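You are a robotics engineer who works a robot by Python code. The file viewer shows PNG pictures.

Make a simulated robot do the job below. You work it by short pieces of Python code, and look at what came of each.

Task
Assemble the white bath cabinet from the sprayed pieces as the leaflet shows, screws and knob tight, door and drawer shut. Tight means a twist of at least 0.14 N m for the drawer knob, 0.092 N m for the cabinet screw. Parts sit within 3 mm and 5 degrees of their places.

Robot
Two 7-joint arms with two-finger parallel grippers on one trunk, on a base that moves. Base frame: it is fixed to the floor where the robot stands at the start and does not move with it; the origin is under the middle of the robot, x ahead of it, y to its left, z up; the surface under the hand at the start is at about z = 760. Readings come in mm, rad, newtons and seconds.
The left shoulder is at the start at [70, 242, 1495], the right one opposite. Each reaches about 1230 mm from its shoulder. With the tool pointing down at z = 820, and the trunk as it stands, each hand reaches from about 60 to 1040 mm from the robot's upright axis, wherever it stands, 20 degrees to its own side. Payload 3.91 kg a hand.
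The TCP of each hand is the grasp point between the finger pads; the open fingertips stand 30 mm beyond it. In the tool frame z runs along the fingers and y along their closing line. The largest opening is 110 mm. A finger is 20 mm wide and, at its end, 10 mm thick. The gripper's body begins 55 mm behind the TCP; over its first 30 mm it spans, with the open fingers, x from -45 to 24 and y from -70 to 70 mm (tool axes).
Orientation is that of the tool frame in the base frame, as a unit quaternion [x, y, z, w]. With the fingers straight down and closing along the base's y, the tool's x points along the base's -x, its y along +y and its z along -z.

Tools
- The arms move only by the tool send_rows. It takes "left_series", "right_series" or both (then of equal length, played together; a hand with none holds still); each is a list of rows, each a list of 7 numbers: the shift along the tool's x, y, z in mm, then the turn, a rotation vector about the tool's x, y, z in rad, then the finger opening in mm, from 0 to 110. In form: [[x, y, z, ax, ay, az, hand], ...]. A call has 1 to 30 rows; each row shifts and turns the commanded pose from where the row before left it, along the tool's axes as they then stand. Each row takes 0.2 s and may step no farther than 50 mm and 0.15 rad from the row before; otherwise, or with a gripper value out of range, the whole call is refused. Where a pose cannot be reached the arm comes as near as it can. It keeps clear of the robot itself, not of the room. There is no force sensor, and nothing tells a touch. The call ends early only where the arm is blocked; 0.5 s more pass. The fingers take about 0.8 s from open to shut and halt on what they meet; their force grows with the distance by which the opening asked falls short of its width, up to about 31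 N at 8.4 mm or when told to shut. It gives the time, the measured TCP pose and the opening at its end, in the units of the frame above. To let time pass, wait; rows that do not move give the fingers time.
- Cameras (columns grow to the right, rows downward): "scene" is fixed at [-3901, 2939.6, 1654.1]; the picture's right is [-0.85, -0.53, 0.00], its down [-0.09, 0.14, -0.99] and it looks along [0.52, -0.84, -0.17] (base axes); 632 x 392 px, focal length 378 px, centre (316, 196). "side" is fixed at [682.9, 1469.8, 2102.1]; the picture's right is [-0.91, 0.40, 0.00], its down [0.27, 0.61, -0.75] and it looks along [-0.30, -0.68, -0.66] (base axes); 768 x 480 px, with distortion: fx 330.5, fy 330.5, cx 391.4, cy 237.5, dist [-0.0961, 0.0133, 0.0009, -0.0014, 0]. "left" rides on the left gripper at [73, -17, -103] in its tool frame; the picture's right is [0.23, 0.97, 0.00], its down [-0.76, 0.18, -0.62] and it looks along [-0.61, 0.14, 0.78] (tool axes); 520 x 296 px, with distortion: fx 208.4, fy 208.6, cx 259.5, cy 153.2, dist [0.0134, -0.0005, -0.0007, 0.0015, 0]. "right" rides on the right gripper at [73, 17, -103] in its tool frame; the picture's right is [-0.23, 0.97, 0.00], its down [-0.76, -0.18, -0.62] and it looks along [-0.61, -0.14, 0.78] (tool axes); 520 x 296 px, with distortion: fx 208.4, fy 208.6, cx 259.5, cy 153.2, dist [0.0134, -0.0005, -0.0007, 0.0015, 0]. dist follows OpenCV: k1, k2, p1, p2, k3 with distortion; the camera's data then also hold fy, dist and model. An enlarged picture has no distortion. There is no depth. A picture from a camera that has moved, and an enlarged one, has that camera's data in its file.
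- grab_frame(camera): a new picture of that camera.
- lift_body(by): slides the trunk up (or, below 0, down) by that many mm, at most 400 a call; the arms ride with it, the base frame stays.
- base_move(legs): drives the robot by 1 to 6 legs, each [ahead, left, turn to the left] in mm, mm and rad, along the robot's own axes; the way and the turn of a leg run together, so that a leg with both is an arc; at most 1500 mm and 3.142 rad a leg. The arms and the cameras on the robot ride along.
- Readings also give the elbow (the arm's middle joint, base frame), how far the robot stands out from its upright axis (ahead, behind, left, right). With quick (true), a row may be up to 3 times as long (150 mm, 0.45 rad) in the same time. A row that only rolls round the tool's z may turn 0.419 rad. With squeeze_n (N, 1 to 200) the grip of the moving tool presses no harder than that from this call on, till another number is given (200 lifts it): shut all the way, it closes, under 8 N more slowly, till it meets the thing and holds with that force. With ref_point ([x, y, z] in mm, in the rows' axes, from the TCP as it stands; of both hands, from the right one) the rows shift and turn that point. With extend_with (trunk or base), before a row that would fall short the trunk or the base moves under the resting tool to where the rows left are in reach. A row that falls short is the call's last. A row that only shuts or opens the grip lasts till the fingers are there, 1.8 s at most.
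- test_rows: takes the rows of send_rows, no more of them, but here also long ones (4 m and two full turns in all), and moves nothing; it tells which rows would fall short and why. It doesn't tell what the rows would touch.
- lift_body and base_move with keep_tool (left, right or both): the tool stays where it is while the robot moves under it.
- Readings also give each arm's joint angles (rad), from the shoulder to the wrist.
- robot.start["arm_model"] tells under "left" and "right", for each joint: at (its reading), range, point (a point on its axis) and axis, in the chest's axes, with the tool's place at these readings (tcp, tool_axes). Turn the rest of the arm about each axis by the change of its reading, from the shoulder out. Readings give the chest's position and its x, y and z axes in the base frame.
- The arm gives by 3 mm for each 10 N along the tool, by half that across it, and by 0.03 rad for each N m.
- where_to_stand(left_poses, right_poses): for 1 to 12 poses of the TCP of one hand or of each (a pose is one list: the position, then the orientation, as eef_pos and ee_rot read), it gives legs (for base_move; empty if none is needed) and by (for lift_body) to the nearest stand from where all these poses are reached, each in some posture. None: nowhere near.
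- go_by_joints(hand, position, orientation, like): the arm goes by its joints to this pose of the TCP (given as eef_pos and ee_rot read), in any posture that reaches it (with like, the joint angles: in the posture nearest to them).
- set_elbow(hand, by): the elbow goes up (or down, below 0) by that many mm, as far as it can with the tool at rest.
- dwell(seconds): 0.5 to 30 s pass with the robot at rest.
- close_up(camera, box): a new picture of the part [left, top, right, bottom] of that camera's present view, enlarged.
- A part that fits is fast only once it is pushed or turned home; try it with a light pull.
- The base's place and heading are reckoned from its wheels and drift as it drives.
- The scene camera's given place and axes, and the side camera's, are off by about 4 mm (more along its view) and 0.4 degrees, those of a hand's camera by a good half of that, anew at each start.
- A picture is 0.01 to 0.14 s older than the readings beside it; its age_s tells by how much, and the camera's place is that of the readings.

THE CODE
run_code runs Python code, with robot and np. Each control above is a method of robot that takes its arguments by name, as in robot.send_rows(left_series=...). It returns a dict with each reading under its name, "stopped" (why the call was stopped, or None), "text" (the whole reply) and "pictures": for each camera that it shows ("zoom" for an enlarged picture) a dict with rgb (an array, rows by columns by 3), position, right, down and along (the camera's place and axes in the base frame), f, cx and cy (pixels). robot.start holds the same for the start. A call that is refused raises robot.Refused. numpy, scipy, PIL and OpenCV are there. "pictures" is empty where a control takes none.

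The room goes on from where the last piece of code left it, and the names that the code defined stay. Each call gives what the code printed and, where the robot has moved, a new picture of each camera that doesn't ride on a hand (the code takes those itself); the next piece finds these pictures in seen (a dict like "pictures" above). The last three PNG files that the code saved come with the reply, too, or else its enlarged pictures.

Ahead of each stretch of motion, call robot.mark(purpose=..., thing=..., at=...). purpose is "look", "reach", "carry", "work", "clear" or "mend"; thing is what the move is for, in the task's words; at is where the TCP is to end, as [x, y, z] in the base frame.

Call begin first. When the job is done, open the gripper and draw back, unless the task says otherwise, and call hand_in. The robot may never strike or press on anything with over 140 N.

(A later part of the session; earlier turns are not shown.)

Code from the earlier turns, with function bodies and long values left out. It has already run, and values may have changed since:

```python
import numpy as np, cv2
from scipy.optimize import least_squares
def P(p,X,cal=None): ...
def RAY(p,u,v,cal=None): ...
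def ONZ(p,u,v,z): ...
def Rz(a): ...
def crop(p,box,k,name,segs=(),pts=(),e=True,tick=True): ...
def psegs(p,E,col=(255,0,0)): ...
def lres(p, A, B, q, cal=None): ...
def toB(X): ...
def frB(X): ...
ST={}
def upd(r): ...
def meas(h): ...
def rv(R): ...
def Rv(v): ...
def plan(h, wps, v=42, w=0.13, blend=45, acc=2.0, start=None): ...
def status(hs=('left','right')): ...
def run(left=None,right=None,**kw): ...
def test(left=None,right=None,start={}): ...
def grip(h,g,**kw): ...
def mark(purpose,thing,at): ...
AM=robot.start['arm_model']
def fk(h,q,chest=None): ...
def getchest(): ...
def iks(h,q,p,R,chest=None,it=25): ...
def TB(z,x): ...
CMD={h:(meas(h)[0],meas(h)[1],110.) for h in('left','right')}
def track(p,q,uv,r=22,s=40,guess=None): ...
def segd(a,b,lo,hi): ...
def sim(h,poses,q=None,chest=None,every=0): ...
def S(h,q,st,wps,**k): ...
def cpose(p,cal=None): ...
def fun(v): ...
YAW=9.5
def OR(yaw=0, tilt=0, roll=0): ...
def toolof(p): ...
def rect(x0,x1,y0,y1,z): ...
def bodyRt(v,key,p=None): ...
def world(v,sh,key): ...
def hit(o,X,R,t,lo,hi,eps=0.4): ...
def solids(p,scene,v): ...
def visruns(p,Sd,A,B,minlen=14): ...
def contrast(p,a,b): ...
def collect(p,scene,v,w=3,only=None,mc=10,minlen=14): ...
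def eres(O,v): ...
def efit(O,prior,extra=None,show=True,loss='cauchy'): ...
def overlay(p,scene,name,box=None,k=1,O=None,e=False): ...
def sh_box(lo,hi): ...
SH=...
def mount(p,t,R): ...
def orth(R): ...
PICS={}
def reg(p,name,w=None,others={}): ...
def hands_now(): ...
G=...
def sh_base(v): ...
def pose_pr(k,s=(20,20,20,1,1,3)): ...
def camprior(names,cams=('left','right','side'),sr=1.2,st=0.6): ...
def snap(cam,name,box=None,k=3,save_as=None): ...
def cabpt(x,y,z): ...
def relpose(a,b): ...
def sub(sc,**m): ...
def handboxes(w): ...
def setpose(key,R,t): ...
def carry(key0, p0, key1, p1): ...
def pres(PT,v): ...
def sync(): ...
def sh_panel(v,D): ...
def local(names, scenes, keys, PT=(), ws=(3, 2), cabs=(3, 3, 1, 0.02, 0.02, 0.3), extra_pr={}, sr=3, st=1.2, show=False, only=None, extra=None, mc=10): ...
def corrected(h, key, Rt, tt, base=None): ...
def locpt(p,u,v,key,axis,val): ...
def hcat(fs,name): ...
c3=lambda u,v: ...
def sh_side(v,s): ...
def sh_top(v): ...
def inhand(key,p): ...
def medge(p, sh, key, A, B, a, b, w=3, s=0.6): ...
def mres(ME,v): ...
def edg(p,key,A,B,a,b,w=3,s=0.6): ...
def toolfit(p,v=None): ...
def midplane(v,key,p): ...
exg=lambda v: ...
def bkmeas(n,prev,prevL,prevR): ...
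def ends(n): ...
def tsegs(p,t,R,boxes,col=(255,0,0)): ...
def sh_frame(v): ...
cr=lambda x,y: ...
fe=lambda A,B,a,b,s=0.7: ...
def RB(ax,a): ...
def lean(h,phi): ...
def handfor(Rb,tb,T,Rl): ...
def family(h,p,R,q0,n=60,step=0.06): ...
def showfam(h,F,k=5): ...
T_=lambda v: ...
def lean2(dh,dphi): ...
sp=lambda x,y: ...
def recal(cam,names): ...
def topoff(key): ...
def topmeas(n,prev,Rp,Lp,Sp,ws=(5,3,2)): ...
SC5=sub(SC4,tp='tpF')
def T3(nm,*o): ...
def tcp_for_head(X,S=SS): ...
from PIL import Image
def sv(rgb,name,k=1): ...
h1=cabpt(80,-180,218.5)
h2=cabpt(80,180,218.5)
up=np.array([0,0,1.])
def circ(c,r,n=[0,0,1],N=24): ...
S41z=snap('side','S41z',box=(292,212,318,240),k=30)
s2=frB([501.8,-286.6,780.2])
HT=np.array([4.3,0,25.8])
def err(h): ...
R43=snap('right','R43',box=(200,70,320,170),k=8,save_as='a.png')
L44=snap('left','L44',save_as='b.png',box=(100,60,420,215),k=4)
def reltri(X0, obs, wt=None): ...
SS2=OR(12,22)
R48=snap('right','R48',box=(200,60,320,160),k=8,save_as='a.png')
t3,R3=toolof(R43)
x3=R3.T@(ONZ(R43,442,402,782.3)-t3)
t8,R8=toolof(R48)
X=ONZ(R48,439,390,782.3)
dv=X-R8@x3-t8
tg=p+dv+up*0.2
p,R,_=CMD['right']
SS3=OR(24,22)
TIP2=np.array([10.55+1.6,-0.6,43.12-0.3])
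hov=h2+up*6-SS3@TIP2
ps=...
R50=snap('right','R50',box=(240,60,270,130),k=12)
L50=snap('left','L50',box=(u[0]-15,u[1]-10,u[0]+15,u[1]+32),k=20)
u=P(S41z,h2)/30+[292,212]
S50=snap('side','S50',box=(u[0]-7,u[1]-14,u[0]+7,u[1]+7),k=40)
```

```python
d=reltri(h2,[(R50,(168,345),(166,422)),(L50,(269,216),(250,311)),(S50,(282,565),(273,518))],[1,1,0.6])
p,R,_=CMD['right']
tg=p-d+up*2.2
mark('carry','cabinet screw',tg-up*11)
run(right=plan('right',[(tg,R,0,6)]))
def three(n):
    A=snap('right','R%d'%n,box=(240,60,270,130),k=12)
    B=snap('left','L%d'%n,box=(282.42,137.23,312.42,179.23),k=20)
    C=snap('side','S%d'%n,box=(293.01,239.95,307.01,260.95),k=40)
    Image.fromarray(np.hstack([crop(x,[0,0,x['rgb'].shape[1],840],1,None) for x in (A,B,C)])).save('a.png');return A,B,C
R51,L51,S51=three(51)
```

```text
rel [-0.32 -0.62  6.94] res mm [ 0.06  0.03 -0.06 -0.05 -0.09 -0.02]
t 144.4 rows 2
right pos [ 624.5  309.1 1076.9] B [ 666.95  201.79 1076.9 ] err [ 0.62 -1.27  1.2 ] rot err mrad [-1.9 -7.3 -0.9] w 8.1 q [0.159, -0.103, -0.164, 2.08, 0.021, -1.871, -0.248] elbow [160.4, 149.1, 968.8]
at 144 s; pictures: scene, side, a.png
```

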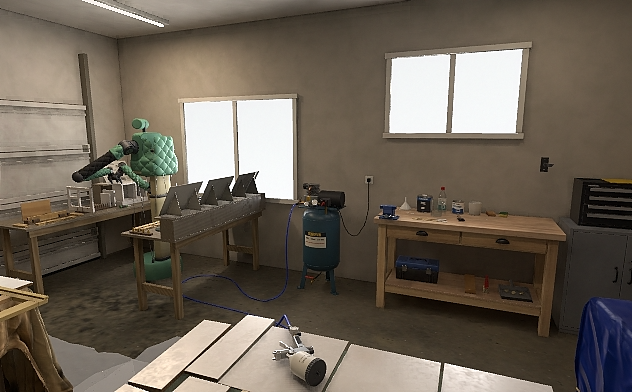

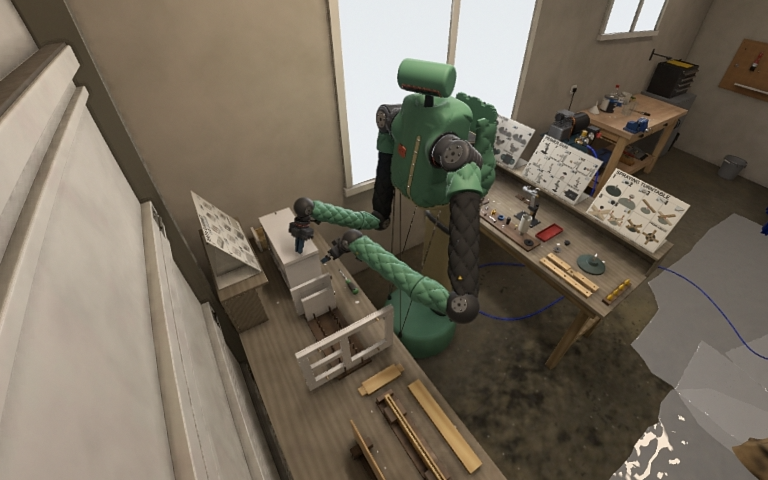

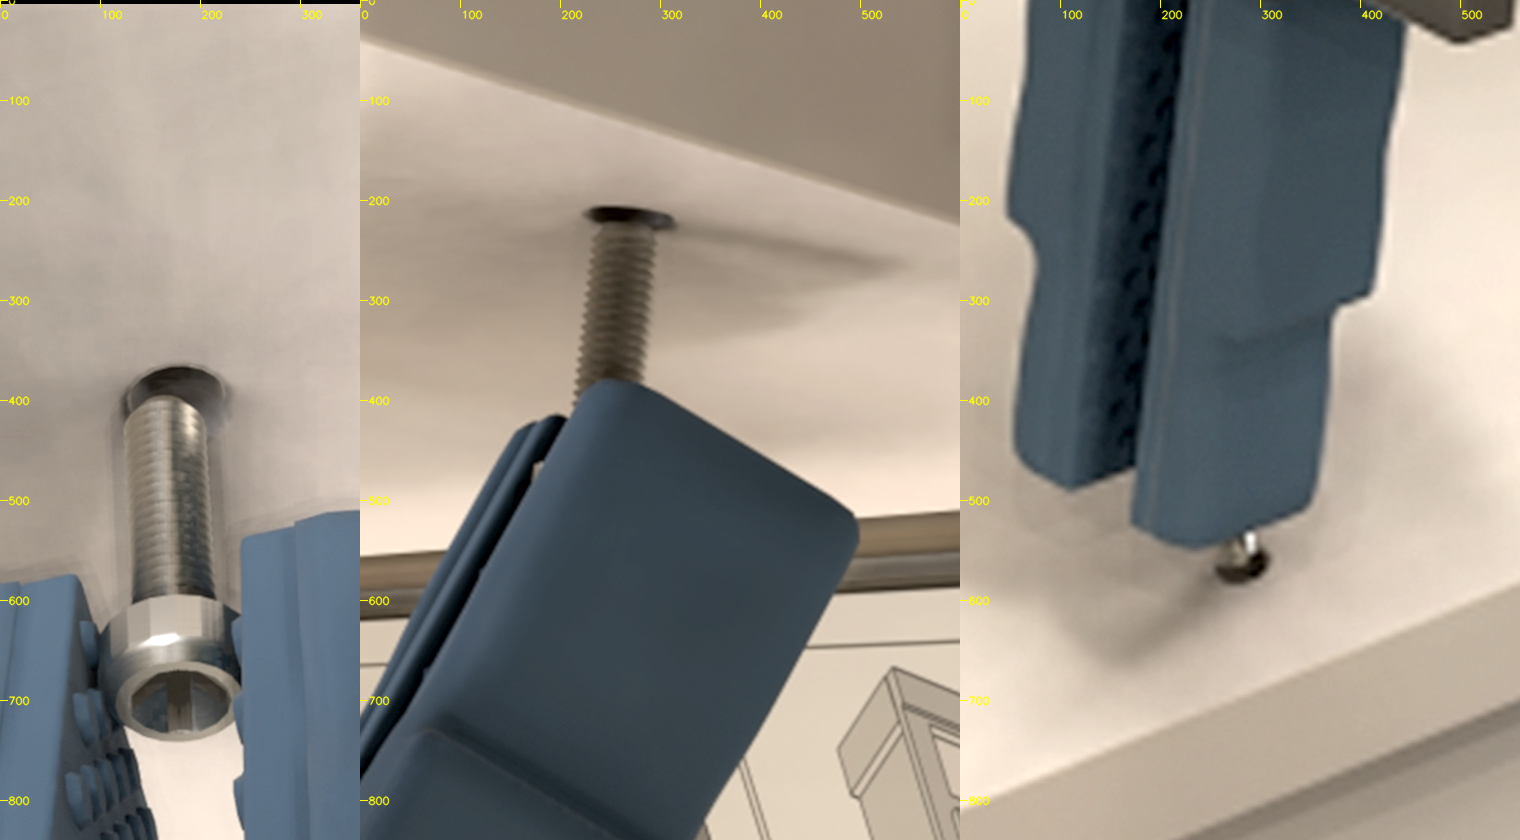

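```python
d=reltri(h2,[(R51,(176,400),(166,422)),(L51,(269,216),(264,238))])
p,R,_=CMD['right']
c=np.r_[-d[:2]*0.8,0]
run(right=[(p+c-up*0.4,R,0),(p+c-up*3.5,R,0),(p+c-up*7.5,R,0),(p+c-up*11,R,0)])
R52,L52,S52=three(52)
```

```text
rel [ 0.36 -0.67  1.5 ] res mm [-0.01 -0.05  0.03  0.04]
t 146.1 rows 4
right pos [ 622.8  309.7 1065.9] B [ 665.37  202.66 1065.9 ] err [-0.71 -1.15  1.2 ] rot err mrad [-1.9 -7.3 -0.9] w 8.1 q [0.148, -0.101, -0.168, 2.07, 0.019, -1.85, -0.246] elbow [154.5, 146.9, 968.3]
at 146 s; pictures: scene, side, a.png
```

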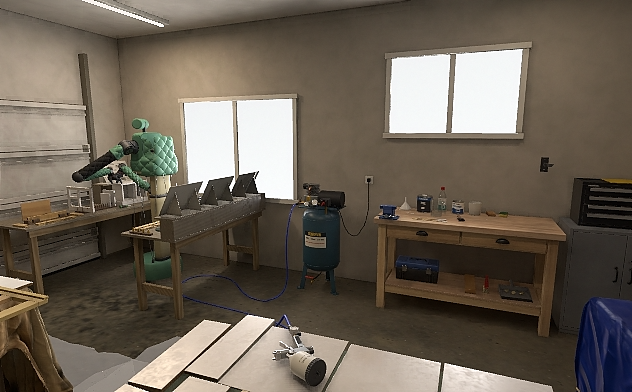

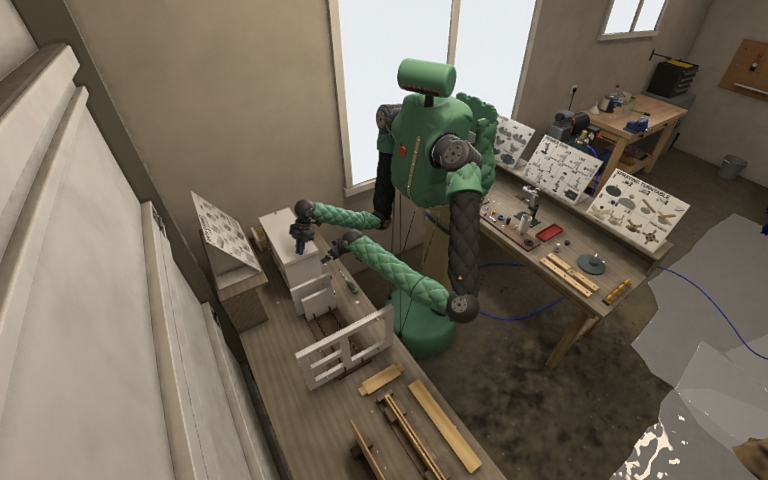

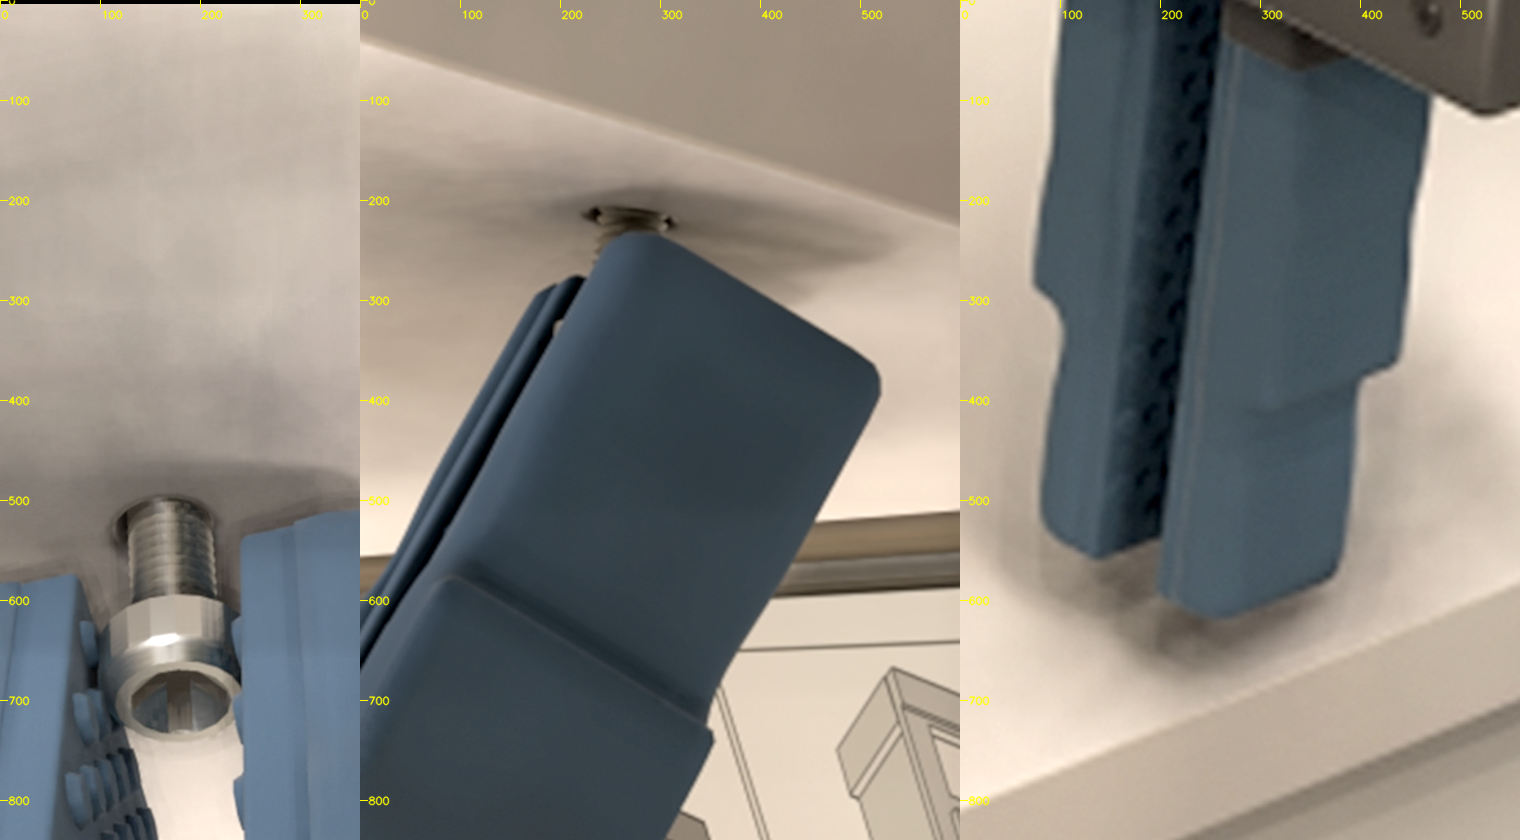

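```python
p,R,_=CMD['right']
mark('clear','cabinet screw',p+up*25)
run(right=[(p,R,24)])
R53,L53,S53=three(53)
SD=snap('side','SD',box=(332,262,362,300),k=24)
tipg=frB([477,154,765]);endg=frB([482,360,778])
out=[]
for n,pp in PICS.items():
    if pp['cam'] in('left','right'):
        o,Rc=cpose(pp);H,W=pp['rgb'].shape[:2]
        ok=[]
        for X in (tipg,endg):
            u=P(pp,X);ok.append(bool((X-o)@Rc[:,2]>0 and 0<u[0]<W and 0<u[1]<H*0.9))
        if any(ok): out.append((n,ok,round(float(np.linalg.norm(o-(tipg+endg)/2))),toB(o).round().tolist()))
for o in out: print(o)
```

```text
t 146.9 rows 1
right pos [ 622.6  309.7 1065.4] B [ 665.18  202.69 1065.4 ] err [-0.91 -1.15  0.7 ] rot err mrad [-4.4 -6.  -1.2] w 24.2 q [0.147, -0.101, -0.168, 2.07, 0.019, -1.85, -0.246] elbow [154.5, 146.9, 968.3]
('R2', [True, True], 525, [397.0, -163.0, 1076.0])
('R5', [True, False], 526, [397.0, -163.0, 1076.0])
('R6', [True, False], 527, [395.0, -165.0, 1075.0])
('R7', [True, False], 526, [395.0, -164.0, 1076.0])
('R8', [True, False], 526, [397.0, -163.0, 1076.0])
('R9', [True, False], 525, [396.0, -163.0, 1076.0])
('R11', [True, False], 526, [397.0, -164.0, 1076.0])
('R12', [True, False], 527, [396.0, -165.0, 1076.0])
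at 147 s; pictures: scene, side, a.png
```

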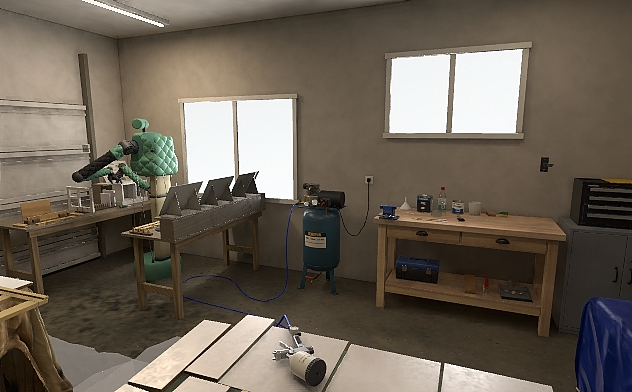

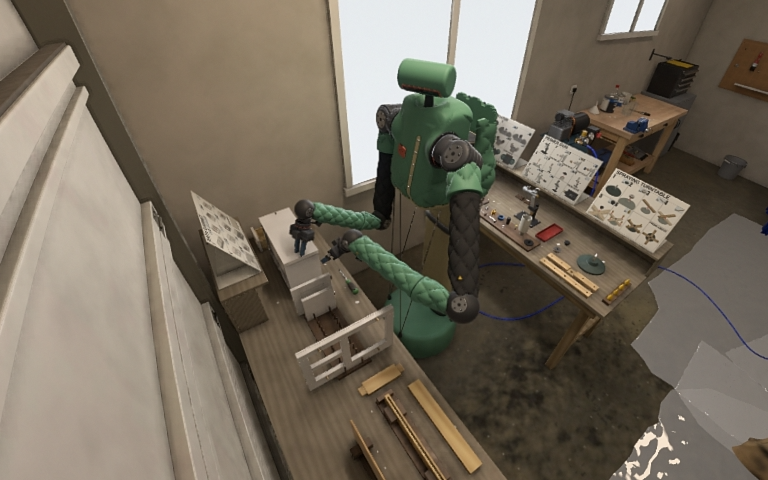

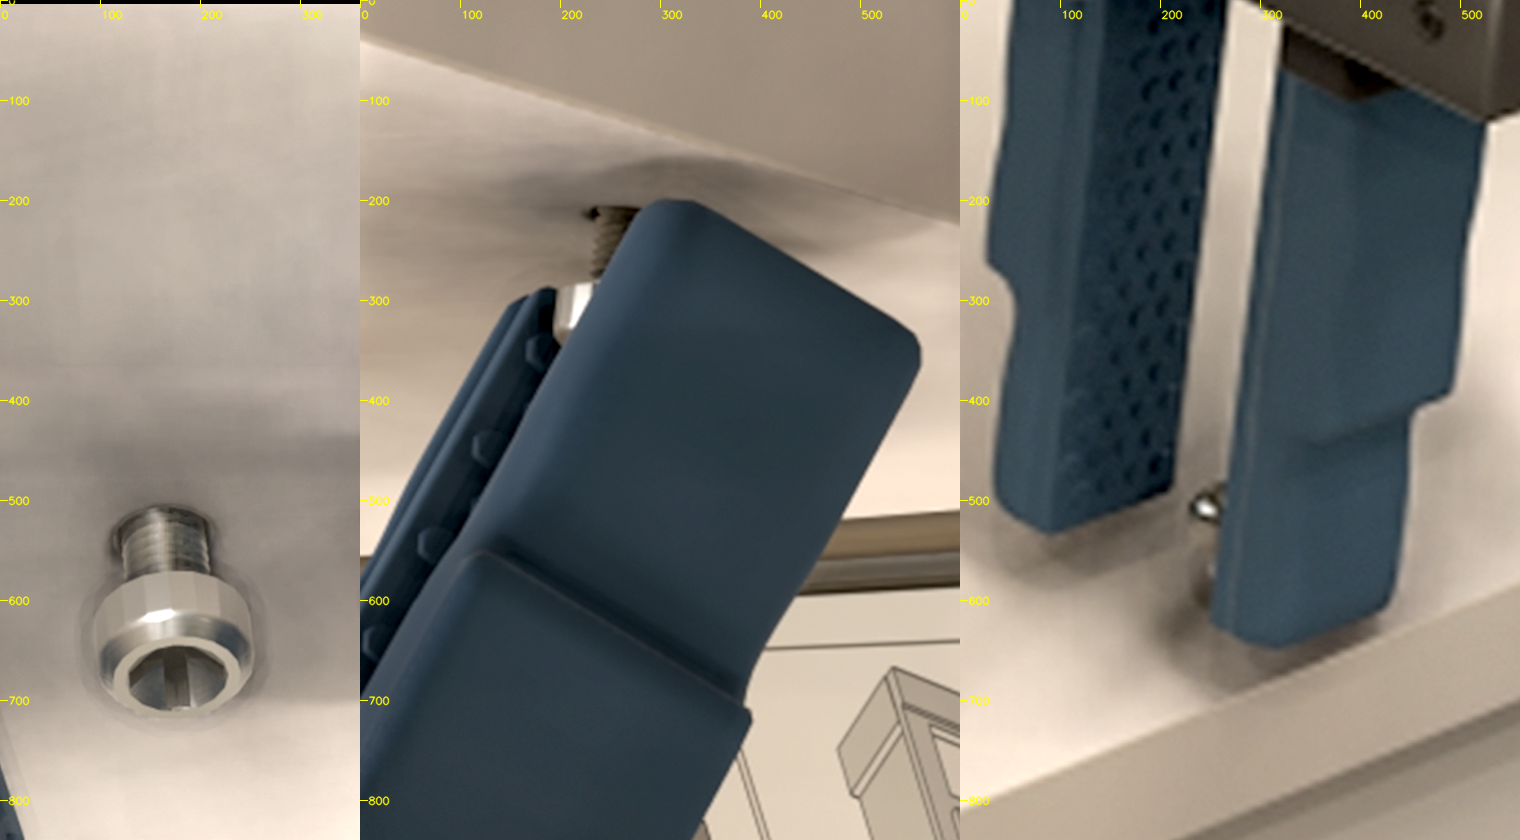

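```python
src='''
def hboxes(h,w):
    a=w/2;sy=-17 if h=='left' else 17
    return [([-11,a,6],[11,a+10,31]),([-11,-a-10,6],[11,-a,31]),([-12,a,-55],[12,a+16,6]),([-12,-a-16,-55],[12,-a,6]),
      ([-16,a,-60],[16,a+18,-44]),([-16,-a-18,-60],[16,-a,-44]),([-45,-56,-104],[25,56,-55]),([-38,-38,-150],[38,38,-100]),([52,sy-26,-128],[96,sy+26,-80]),([20,sy-15,-140],[75,sy+15,-105])]
def boxpts(lo,hi,st=14):
    lo=np.array(lo,float);hi=np.array(hi,float);ax=[np.linspace(lo[i],hi[i],max(2,int(np.ceil((hi[i]-lo[i])/st))+1)) for i in range(3)]
    Q=np.stack(np.meshgrid(*ax,indexing='ij'),-1).reshape(-1,3);m=((Q==lo)|(Q==hi)).any(1);return Q[m]
def bdist(X,R,t,lo,hi):
    q=(X-t)@R;d=np.maximum(np.array(lo)-q,q-np.array(hi));return np.linalg.norm(np.maximum(d,0),axis=1)+np.minimum(d.max(1),0)
def armcloud(h,pose,q=None,held=()):
    p,R,w=pose;X=np.vstack([boxpts(lo,hi) for lo,hi in hboxes(h,w)])@R.T+p;r=np.zeros(len(X));lab=['hand']*len(X)
    wr=p-190*R[:,2];Y=[wr];rr=[52]
    if q is not None:
        pts=fk(h,q)[2];el=pts[3]
        for s in np.linspace(0.08,1,12): Y.append(wr+(el-wr)*s);rr.append(42+22*s)
    X=np.vstack([X,Y]);r=np.r_[r,rr];lab+=['wrist']+['arm']*(len(Y)-1)
    for Rl,tl,lo,hi in held:
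        Z=(boxpts(lo,hi,10)@Rl.T+tl)@R.T+p;X=np.vstack([X,Z]);r=np.r_[r,np.zeros(len(Z))];lab+=['held']*len(Z)
    return X,r,np.array(lab)
def scene_solids(scene,extra={}):
    D={}
    for sh,key in scene:
        R,t=bodyRt(G,key);D[key]=[(R,t,lo,hi) for lo,hi in SH[sh](G)[0]]
    for k,(lo,hi) in extra.items(): D[k]=[(Rz(YAW),np.zeros(3),lo,hi)]
    return D
def check(paths,solids,held={},q0={},lim=25,show=True):
    N=max(len(s) for s in paths.values());PS={h:(list(paths[h])+[paths[h][-1]]*(N-len(paths[h])) if h in paths else [CMD[h]]*N) for h in('left','right')}
    q={h:np.array(q0.get(h,ST[h+'_joint angles']),float) for h in PS};out={};worst={h:0 for h in PS};QS={h:[] for h in PS}
    def rec(k,d,i):
        if d<lim and d<out.get(k,(1e9,))[0]: out[k]=(round(float(d),1),i)
    for i in range(N):
        C={}
        for h in PS:
            q[h],e=iks(h,q[h],PS[h][i][0],PS[h][i][1]);worst[h]=max(worst[h],e);QS[h].append(q[h]);C[h]=armcloud(h,PS[h][i],q[h],held.get(h,()))
            if h not in paths: continue
            X,r,lab=C[h]
            for k,Bs in solids.items():
                d=np.min([bdist(X,*b) for b in Bs],0)-r
                for l in set(lab): rec((h,str(l),k),d[lab==l].min(),i)
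        from scipy.spatial.distance import cdist
        D=cdist(C['left'][0],C['right'][0])-C['left'][1][:,None]-C['right'][1][None]
        for a in set(C['left'][2]):
            for b in set(C['right'][2]): rec(('L'+a,'R'+b),D[np.ix_(C['left'][2]==a,C['right'][2]==b)].min(),i)
    if show:
        for h in paths:
            Q=np.array(QS[h]);rg=np.array(AM[h]['range']);mg=np.minimum(Q-rg[:,0],rg[:,1]-Q).min(0)
            print(h,'N',len(paths[h]),'end q',q[h],'elbowB',toB(fk(h,q[h])[2][3]).round(),'ikerr',round(worst[h],1),'margins',{j+1:round(float(m),2) for j,m in enumerate(mg) if m<0.15})
        for k,v in out.items(): print('   near',k,v)
    return q
'''
open('chk.py','w').write(src);exec(src)
ENV={'wall':([-2000,-900,0],[2000,-403,3000]),'bench':([433,-390,690],[1060,2000,760.5]),'stand':([846,-290,760],[1060,270,1030]),'leaflet':([865,-290,1030],[1060,270,1100]),'leaflet2':([915,-290,1100],[1060,270,1300]),'post':([-110,195,0],[100,405,1250])}
R2=PICS['R2'];u=P(R2,np.array([tipg,endg]));print(u)
c=u.mean(0);a=crop(R2,[u[:,0].min()-40,u[:,1].min()-50,u[:,0].max()+50,u[:,1].max()+50],4,'a.png',psegs(R2,[(tipg,endg)]))
H,W=SD['rgb'].shape[:2];crop(SD,[0,0,W,H],1,'b.png',psegs(SD,[(tipg,endg)]))
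```

```text
[[1208.12  161.83]
 [1419.    281.03]]
at 147 s; pictures: a.png, b.png
```

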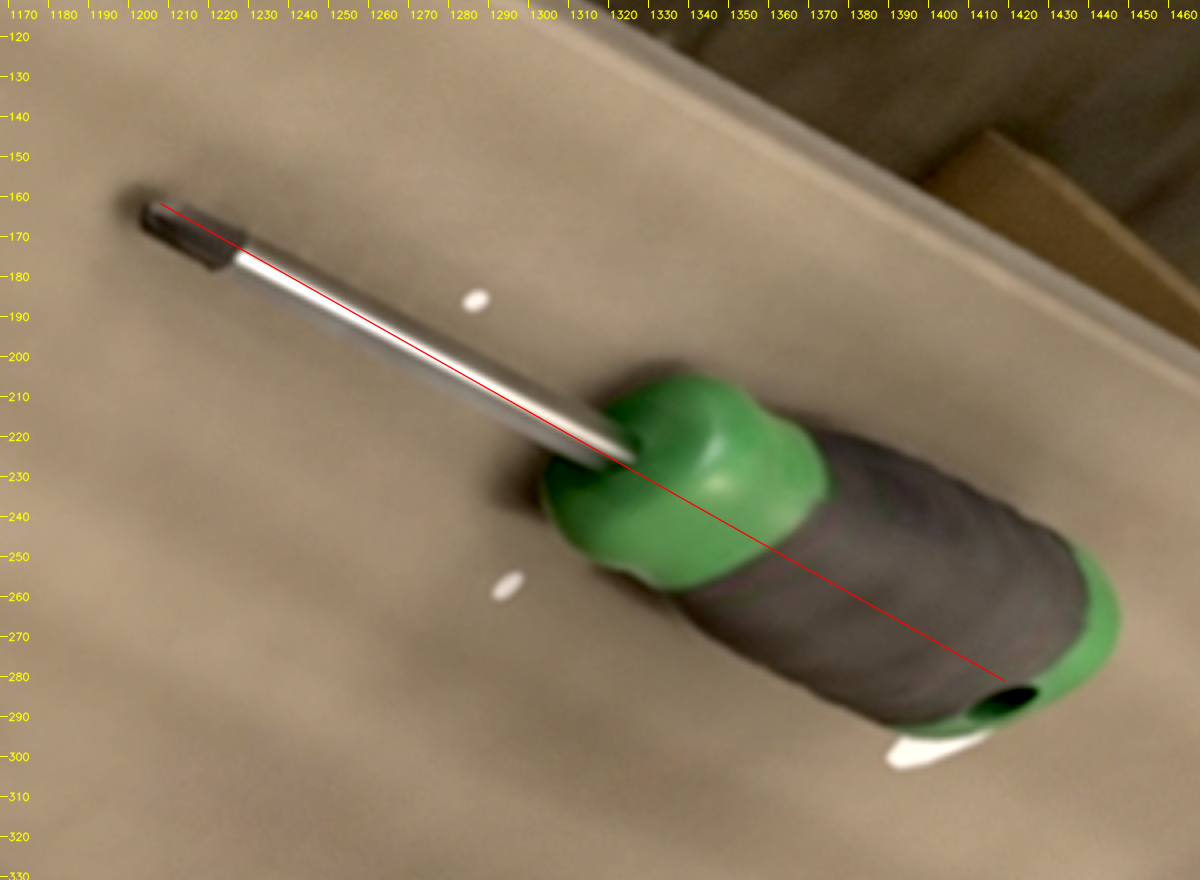

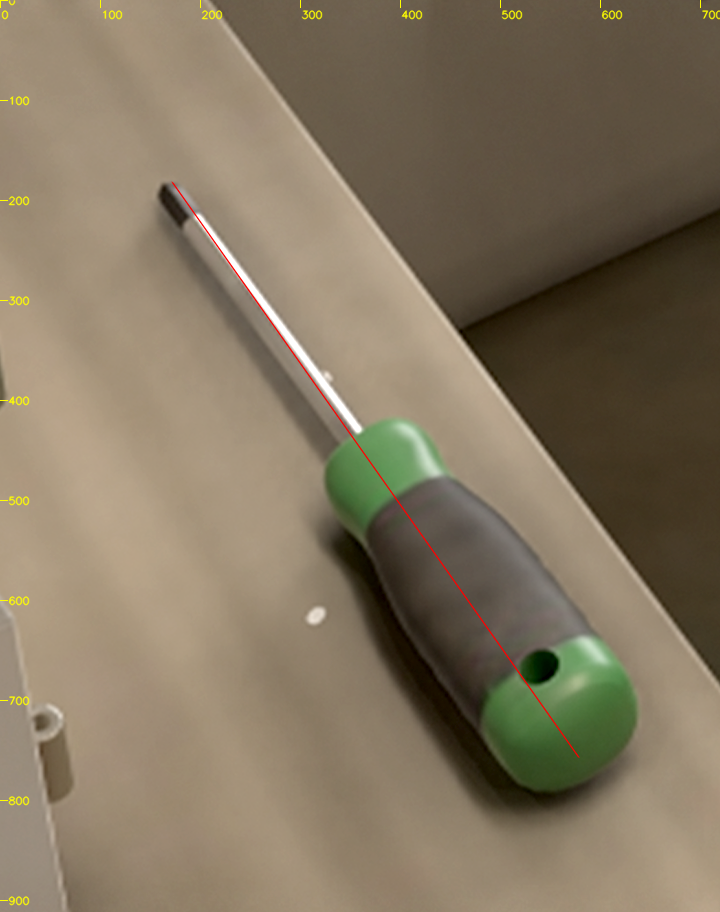

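```python
T3('tip',(R2,1205,164),(SD,167,187));T3('bit',(R2,1226,173),(SD,193,219));T3('hole',(R2,1419,286),(SD,539,667))
# axis planes
def axplane(p,a,b):
    o,d1=RAY(p,*a);_,d2=RAY(p,*b);n=np.cross(d1,d2);return o,n/np.linalg.norm(n)
o1,n1=axplane(R2,(1226,173),(1319,223));o2,n2=axplane(SD,(193,219),(559,715))
print(np.degrees(np.arccos(n1@n2)))
for z in (763,770,776,777,778):
    print(z,toB(ONZ(SD,167,187,z)),toB(ONZ(SD,383,472,z)),toB(ONZ(SD,559,715,z)),'|',toB(ONZ(R2,1205,164,z)),toB(ONZ(R2,1321,224,z)))
D=np.linalg.norm(cpose(SD)[0]-endg);print('mm/px',D/SD['f'])
```

```text
tip [478.57 154.24 764.3 ] [0.15, 0.15]
bit [478.09 168.48 766.59] [0.48, 0.48]
hole [481.25 343.54 790.25] [0.28, 0.28]
31.565801312953624
763 [478.01 153.12 763.  ] [475.67 255.67 763.  ] [475.27 336.67 763.  ] | [479.06 155.51 763.  ] [480.93 264.9  763.  ]
770 [480.25 159.34 770.  ] [477.93 261.35 770.  ] [477.53 341.93 770.  ] | [477.22 148.4  770.  ] [479.06 255.34 770.  ]
776 [482.18 164.66 776.  ] [479.87 266.21 776.  ] [479.47 346.43 776.  ] | [475.65 142.3  776.  ] [477.45 247.14 776.  ]
777 [482.5  165.55 777.  ] [480.19 267.03 777.  ] [479.8  347.18 777.  ] | [475.39 141.28 777.  ] [477.18 245.77 777.  ]
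778 [482.82 166.44 778.  ] [480.51 267.84 778.  ] [480.12 347.93 778.  ] | [475.13 140.26 778.  ] [476.91 244.41 778.  ]
mm/px 0.21479179371956375
at 147 s; pictures: none, as the robot has not moved
```

```python
dtip=frB([478.5,154.2,764.0]);dax=frB([479.5,346,776.5])-dtip;dax/=np.linalg.norm(dax)   # from tip to handle
Rg=OR(89.7,13);gs=dtip+dax*121
tg=gs-Rg[:,2]*21.5;print(toB(tg),'lowest',(tg+Rg@[11,0,30])[2])
# hand-over
Rrel=RB('x',41);Rh=Rrel@Rg;th=frB([480,245,905])
axh=Rrel@dax;gh=th+Rh[:,2]*21.5;tiph=gh-axh*121
RLh=TB(toB(-axh),[-1,0,0]);print(RLh.T@axh)
tLh=tiph+axh*168
tLw=tLh+axh*150
print(toB(tLh),toB(tLw))
p,R,_=CMD['right']
pr=plan('right',[(p+up*28,R,24,22),(frB([520,195,1075]),OR(50,25),50),(tg+up*90+frB([0,-15,0]),Rg,50),(tg+up*35,Rg,50,25)],blend=[14,60,30,10])
pl=plan('left',[(tLw,RLh,56)])
SOL=scene_solids(SC5,ENV)
q=check({'left':pl,'right':pr},SOL)
pr2=plan('right',[(tg,Rg,50),(tg+up*30,Rg,30),(th,Rh,30)],start=(tg+up*35,Rg,50))
pl2=[(tLw,RLh,56)]*len(pr2)+plan('left',[(tLh,RLh,56)],start=(tLw,RLh,56))
q=check({'left':pl2,'right':pr2},SOL,q0=q)
Rv_=OR(0,0)
for hh in (h1,h2):
    ps=plan('left',[(tLh+up*80,RLh,30),(frB([500,250,1230]),Rv_,30),(hh+up*185,Rv_,30)],start=(tLh,RLh,30))
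    sim('left',ps,q=q['left'])
```

```text
[479.1  270.11 792.82] lowest 761.1124109734009
[ 0. -0. -1.]
[480.27 295.78 925.44] [ 481.05  402.35 1031.  ]
left N 13 end q [ 0.49  0.98 -1.08  2.23  1.31 -0.85  0.94] elbowB [ 236.  972. 1206.] ikerr 0.0 margins {}
right N 14 end q [-0.08  0.19 -0.51  1.93  0.32 -1.65 -0.99] elbowB [ 52. -27. 950.] ikerr 0.1 margins {6: 0.07}
   near ('right', 'hand', 'lsF') (23.0, 0)
   near ('right', 'hand', 'tpF') (11.0, 0)
left N 15 end q [ 0.44  0.73 -1.17  2.04  1.09 -0.83  0.99] elbowB [ 260.  877. 1109.] ikerr 0.1 margins {}
right N 9 end q [-0.19  0.18 -0.2   1.99  1.03 -1.48 -1.25] elbowB [ -2. -30. 954.] ikerr 0.1 margins {}
   near ('right', 'hand', 'bench') (20.6, 1)
   near ('Lhand', 'Rhand') (9.6, 14)
left end q [ 1.24 -0.35 -1.3   1.09  1.11 -1.75  1.36] elbowB [ 535.  320. 1333.] worst 0.1 margin {2: 0.05, 6: 0.05} near {'frame': 50, 'rack1': 70, 'back': 68}
left end q [ 1.12  0.31 -1.2   1.82  1.2  -1.87  1.38] elbowB [ 545.  670. 1271.] worst 0.1 margin {6: 0.07} near {'frame': 49, 'rack1': 70, 'back': 68}
at 147 s; pictures: none, as the robot has not moved
```

```python
Rg=OR(89.7,7);tg=gs-Rg[:,2]*21.8;print(toB(tg),'lowest',(tg+Rg@[11,0,30])[2])
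pr=plan('right',[(p+up*28,R,24,22),(frB([520,195,1075]),OR(50,25),50),(tg+up*100+frB([0,-15,0]),Rg,50),(tg+up*40,Rg,50,25)],blend=[14,60,30,10])
pl=plan('left',[(tLw,RLh,56)])
q=check({'left':pl,'right':pr},SOL)
mark('reach','screwdriver',tg)
run(left=pl,right=pr)
R54=snap('right','R54',save_as='a.png')
L54=snap('left','L54',save_as='b.png')
```

```text
[479.12 272.29 793.51] lowest 762.3895769009424
left N 13 end q [ 0.49  0.98 -1.08  2.23  1.31 -0.85  0.94] elbowB [ 236.  972. 1206.] ikerr 0.0 margins {}
right N 14 end q [-0.05  0.2  -0.56  1.93  0.24 -1.72 -0.94] elbowB [ 69. -29. 950.] ikerr 0.0 margins {6: 0.07}
   near ('right', 'hand', 'lsF') (23.5, 0)
   near ('right', 'hand', 'tpF') (11.5, 0)
t 150.5 rows 14
left pos [ 408.1  474.3 1026.1] B [ 480.79  400.44 1026.1 ] err [ 0.05 -1.93 -4.9 ] rot err mrad [15.1 -2.7 -1.5] w 56.0 q [0.476, 0.962, -1.079, 2.225, 1.257, -0.864, 0.956] elbow [71.9, 991.3, 1203.5]
right pos [427.7 348.6 830.3] B [479.37 273.23 830.3 ] err [ 0.1   0.97 -3.21] rot err mrad [ 2.8 -0.9 -3.2] w 50.3 q [-0.054, 0.209, -0.569, 1.93, 0.248, -1.689, -0.935] elbow [71.7, -23.0, 959.0]
at 151 s; pictures: scene, side, a.png, b.png
```

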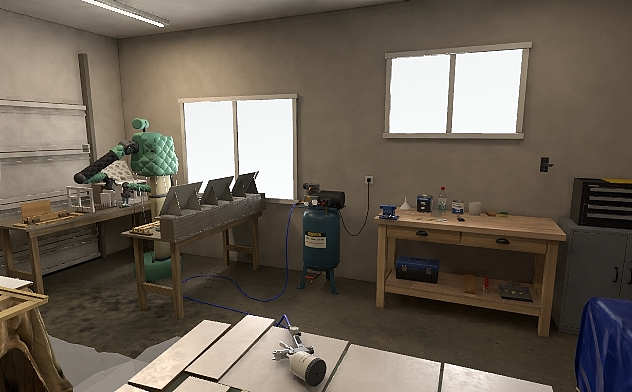

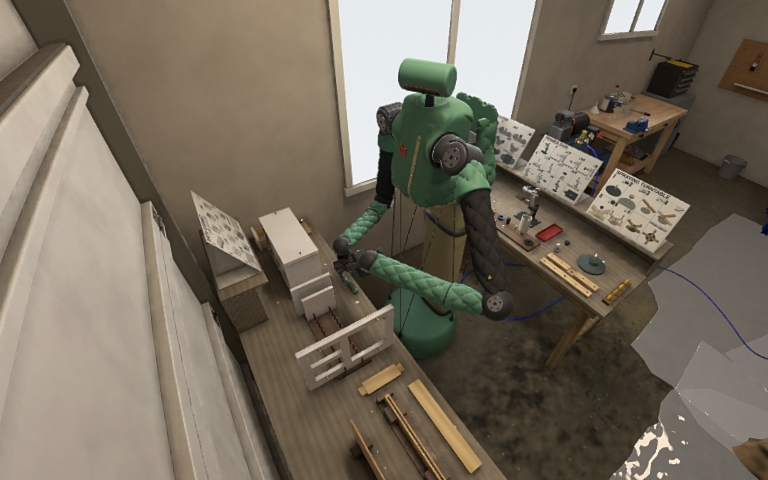

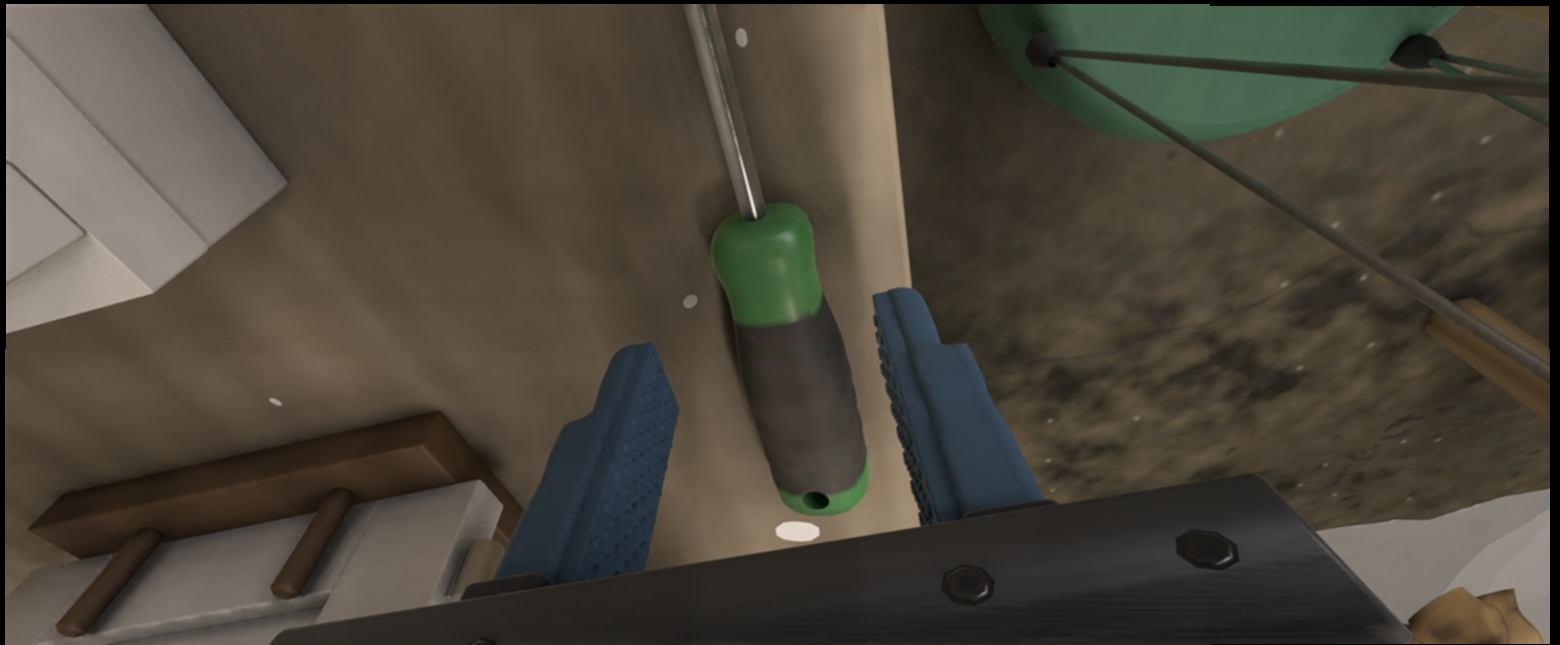

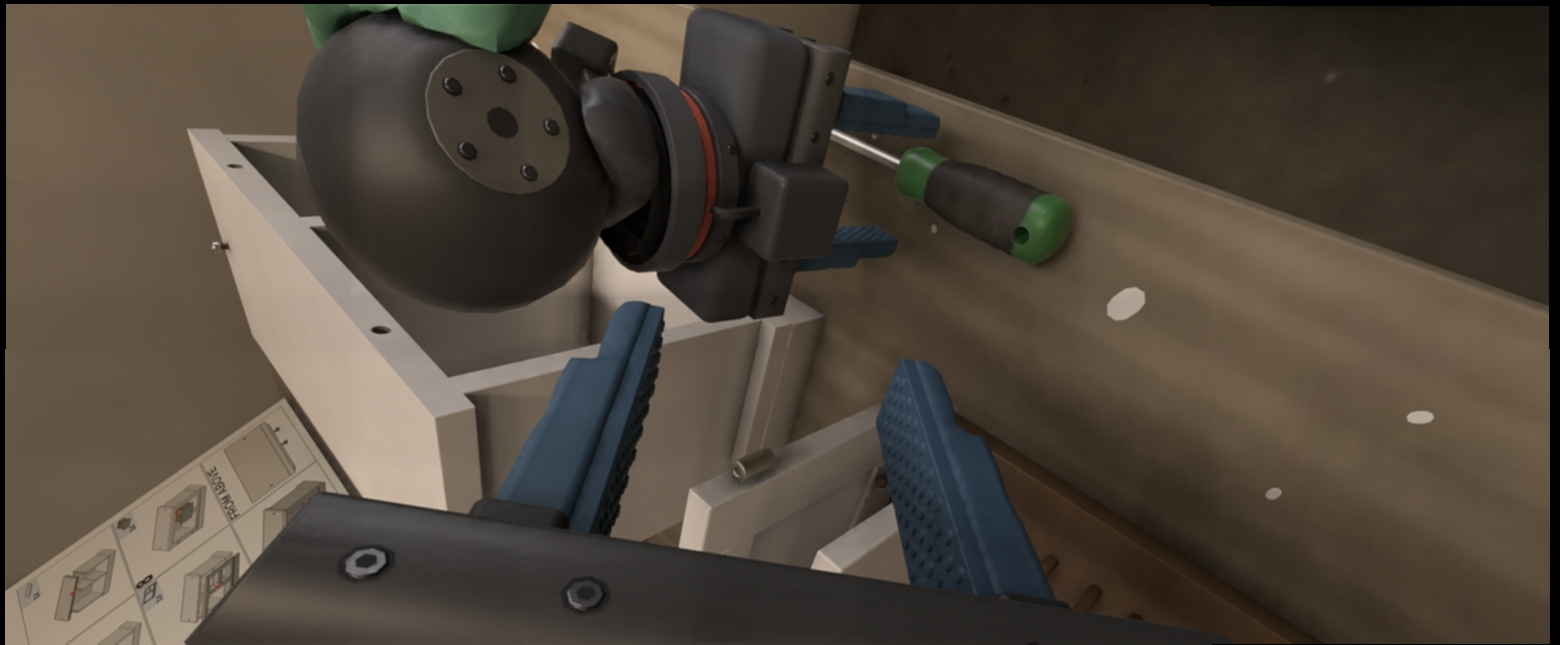

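```python
def axfit(obs,A0,B0):
    # obs: (pic,[pixels on axis]); A0,B0 two points along B-y; solves x,z of each
    def mk(x): return A0+frB([x[0],0,x[1]]),B0+frB([x[2],0,x[3]])
    f=lambda x:np.concatenate([lres(p,*mk(x),q)*np.linalg.norm(cpose(p)[0]-(A0+B0)/2)/p['f'] for p,q in obs])
    s=least_squares(f,np.zeros(4));print(s.fun.round(2));return mk(s.x)
A,B=axfit([(R54,[(700,5),(753,213),(763,243),(778,310),(808,412),(824,481)]),(L54,[(832,133),(899,165),(1042,228)]),(SD,[(167,187),(193,219),(559,715)]),(R2,[(1205,164),(1319,223)])],dtip,dtip+dax*208)
print(toB(A),toB(B))
for z in (770,771,772): print(toB(ONZ(R54,753,213,z)))
print(toB(ONZ(R54,286,184,760.5)),toB(cabpt(0,200,-50)))
t,R=meas('right');print(R.T@(A+(B-A)*121/208-t))
def prof(p,pairs,A,B):
    a=(B-A)/np.linalg.norm(B-A)
    for u in pairs:
        o,d=RAY(p,*u);n=np.cross(a,d);n/=np.linalg.norm(n);r=(o-A)@n
        M=np.c_[a,-d];s=np.linalg.lstsq(M,o-A,rcond=None)[0][0];print(u,'s',round(s,1),'r',round(r,1))
prof(R54,[(713,250),(814,235),(733,310),(820,290),(745,385),(850,370),(757,425),(860,400),(779,492),(870,470)],A,B)
```

```text
[-1.71 -0.62 -1.08 -0.19 -0.7   0.07 -0.26  0.79 -0.12  0.5   0.1   0.49  0.17  1.74]
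[478.31 154.2  765.55] [477.96 361.76 773.59]
[477.5 254.8 770. ]
[477.38 254.37 771.  ]
[477.27 253.94 772.  ]
[590.52 222.74 760.5 ] [590.81 223.7  761.68]
[ 5.79  1.36 59.81]
(713, 250) s 106.7 r -11.9
(814, 235) s 110.4 r 14.3
(733, 310) s 124.7 r -11.8
(820, 290) s 126.2 r 12.9
(745, 385) s 149.5 r -15.5
(850, 370) s 154.6 r 16.6
(757, 425) s 165.6 r -16.1
(860, 400) s 166.8 r 17.9
(779, 492) s 197.5 r -16.6
(870, 470) s 198.7 r 16.6
at 151 s; pictures: none, as the robot has not moved
```

```python
tg2=tg+frB([-1.5,-0.5,2.3])
run(right=plan('right',[(tg2,Rg,42,18)]))
print('lowest',(meas('right')[0]+meas('right')[1]@[11,0,30])[2])
run(right=[(tg2,Rg,0)],squeeze_n=200)
R55=snap('right','R55',box=(150,0,400,215),k=4,save_as='a.png')
L55=snap('left','L55',box=(220,0,420,130),k=6,save_as='b.png')
```

```text
t 152.0 rows 3
right pos [428.1 347.5 795. ] B [479.58 272.08 795.  ] err [ 1.89  0.61 -0.81] rot err mrad [ 1.5 -2.5 -2. ] w 41.8 q [-0.066, 0.208, -0.571, 1.864, 0.237, -1.613, -0.951] elbow [61.1, -25.8, 961.6]
lowest 763.8756667575484
t 152.9 rows 1
right pos [428.3 347.5 794.9] B [479.78 272.04 794.9 ] err [ 2.09  0.61 -0.91] rot err mrad [-0.1 -1.2 -1.9] w 26.4 q [-0.065, 0.208, -0.572, 1.862, 0.239, -1.616, -0.951] elbow [63.1, -23.0, 959.8]
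at 153 s; pictures: scene, side, a.png, b.png
```

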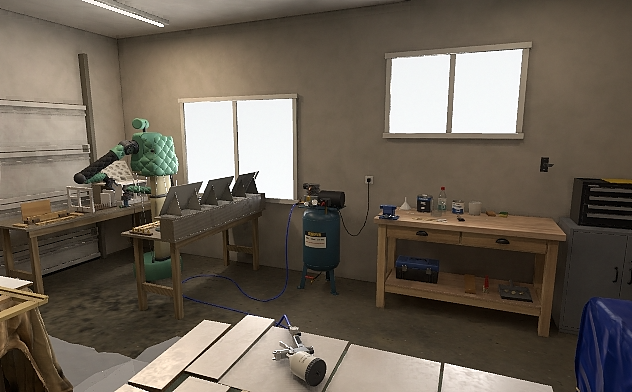

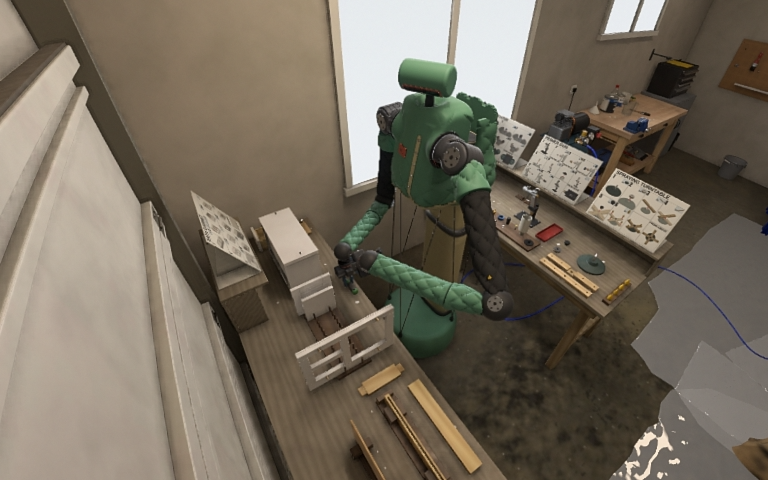

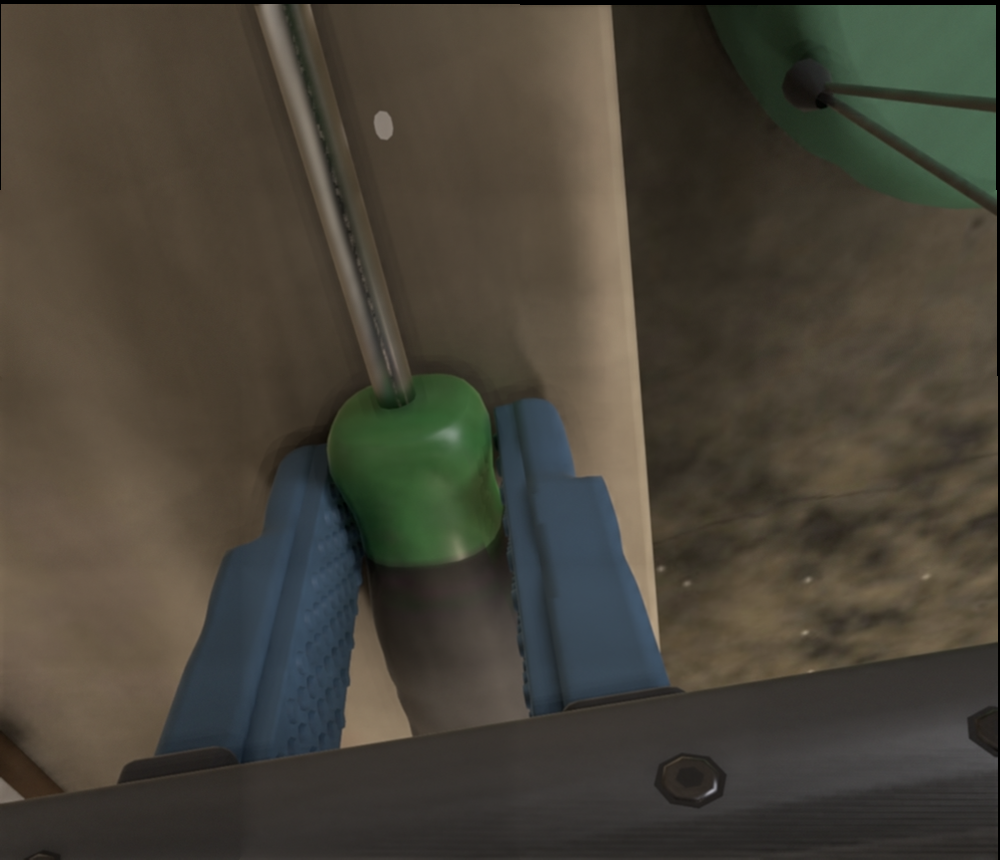

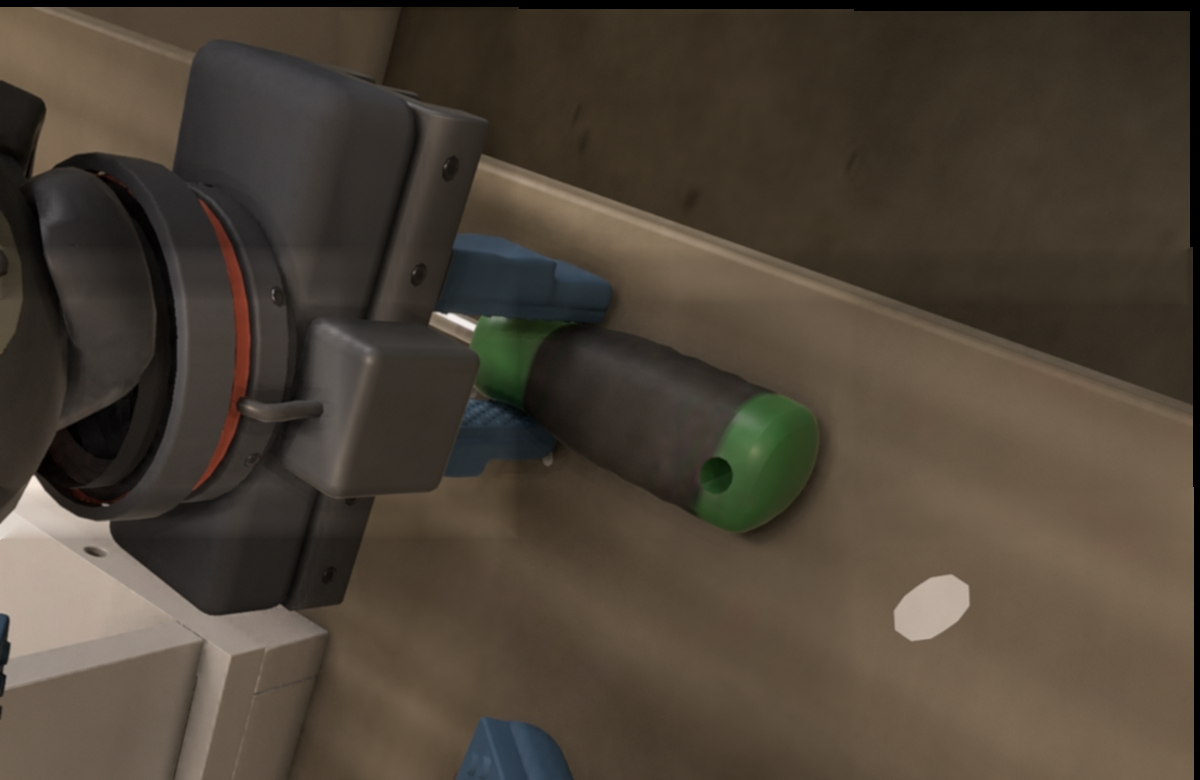

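```python
t,R=meas('right');PICKR=(CMD['right'][0].copy(),CMD['right'][1].copy(),t.copy())
# driver in right tool frame
a_t=R.T@dax;a_t[1]=0;a_t/=np.linalg.norm(a_t);g_t=R.T@(dtip+dax*121-t);g_t[1]=0;tip_t=g_t-a_t*121;print(a_t,g_t)
Rh=RB('x',41)@Rg
axh=Rh@a_t;tiph=th+Rh@tip_t
RLh=TB(toB(-axh),[-1,0,0]);tLh=tiph+axh*168
def Rfrom(z):
    z=np.array(z,float)/np.linalg.norm(z);x=np.cross([0,1,0.01],z);x/=np.linalg.norm(x);return np.c_[x,np.cross(z,x),z]
heldR=[(Rfrom(a_t),tip_t,[-3,-3,0],[3,3,100]),(Rfrom(a_t),tip_t,[-15,-15,100],[15,15,208])]
p,R,_=CMD['right']
pr=plan('right',[(p+up*35,Rg,0,22),(th,Rh,0)],blend=25)
eL=err('left');eR=rv(meas('left')[1]@CMD['left'][1].T);print(eL,eR)
RLc=Rv(-eR)@RLh
pl=plan('left',[(tLh+axh*85-eL,RLc,52)],v=30)
pl=[CMD['left']]*(len(pr)-2)+pl
q=check({'left':pl,'right':pr},SOL,held={'right':heldR})
mark('carry','screwdriver',th)
run(left=pl,right=pr)
R56=snap('right','R56',save_as='a.png')
L56=snap('left','L56',save_as='b.png')
S56=snap('side','S56',box=(320,235,385,300),k=12,save_as='c.png')
```

```text
[-1.    0.    0.06] [-0.07  0.   23.21]
[ 0.15 -2.03 -5.  ] [ 0.01 -0.   -0.  ]
left N 12 end q [ 0.46  0.87 -1.11  2.15  1.22 -0.84  0.95] elbowB [ 245.  934. 1160.] ikerr 0.0 margins {}
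right N 9 end q [-0.17  0.2  -0.24  2.01  0.94 -1.5  -1.19] elbowB [  7. -41. 955.] ikerr 0.0 margins {}
   near ('right', 'hand', 'bench') (11.8, 0)
   near ('right', 'held', 'bench') (4.4, 0)
   near ('Lhand', 'Rheld') (20.7, 11)
t 155.6 rows 12
left pos [416.8 431.1 982.9] B [482.24 356.4  982.9 ] err [ 1.61 -1.43 -4.54] rot err mrad [18.  -0.6  5.5] w 52.0 q [0.449, 0.86, -1.114, 2.154, 1.169, -0.846, 0.976] elbow [87.1, 957.9, 1161.1]
right pos [434.  320.3 905.7] B [480.91 244.28 905.7 ] err [ 1.02 -0.56  0.7 ] rot err mrad [ 0.5 -3.1  1.1] w 26.6 q [-0.182, 0.211, -0.246, 2.014, 0.948, -1.48, -1.204] elbow [9.9, -47.6, 966.1]
at 156 s; pictures: scene, side, a.png, b.png, c.png
```

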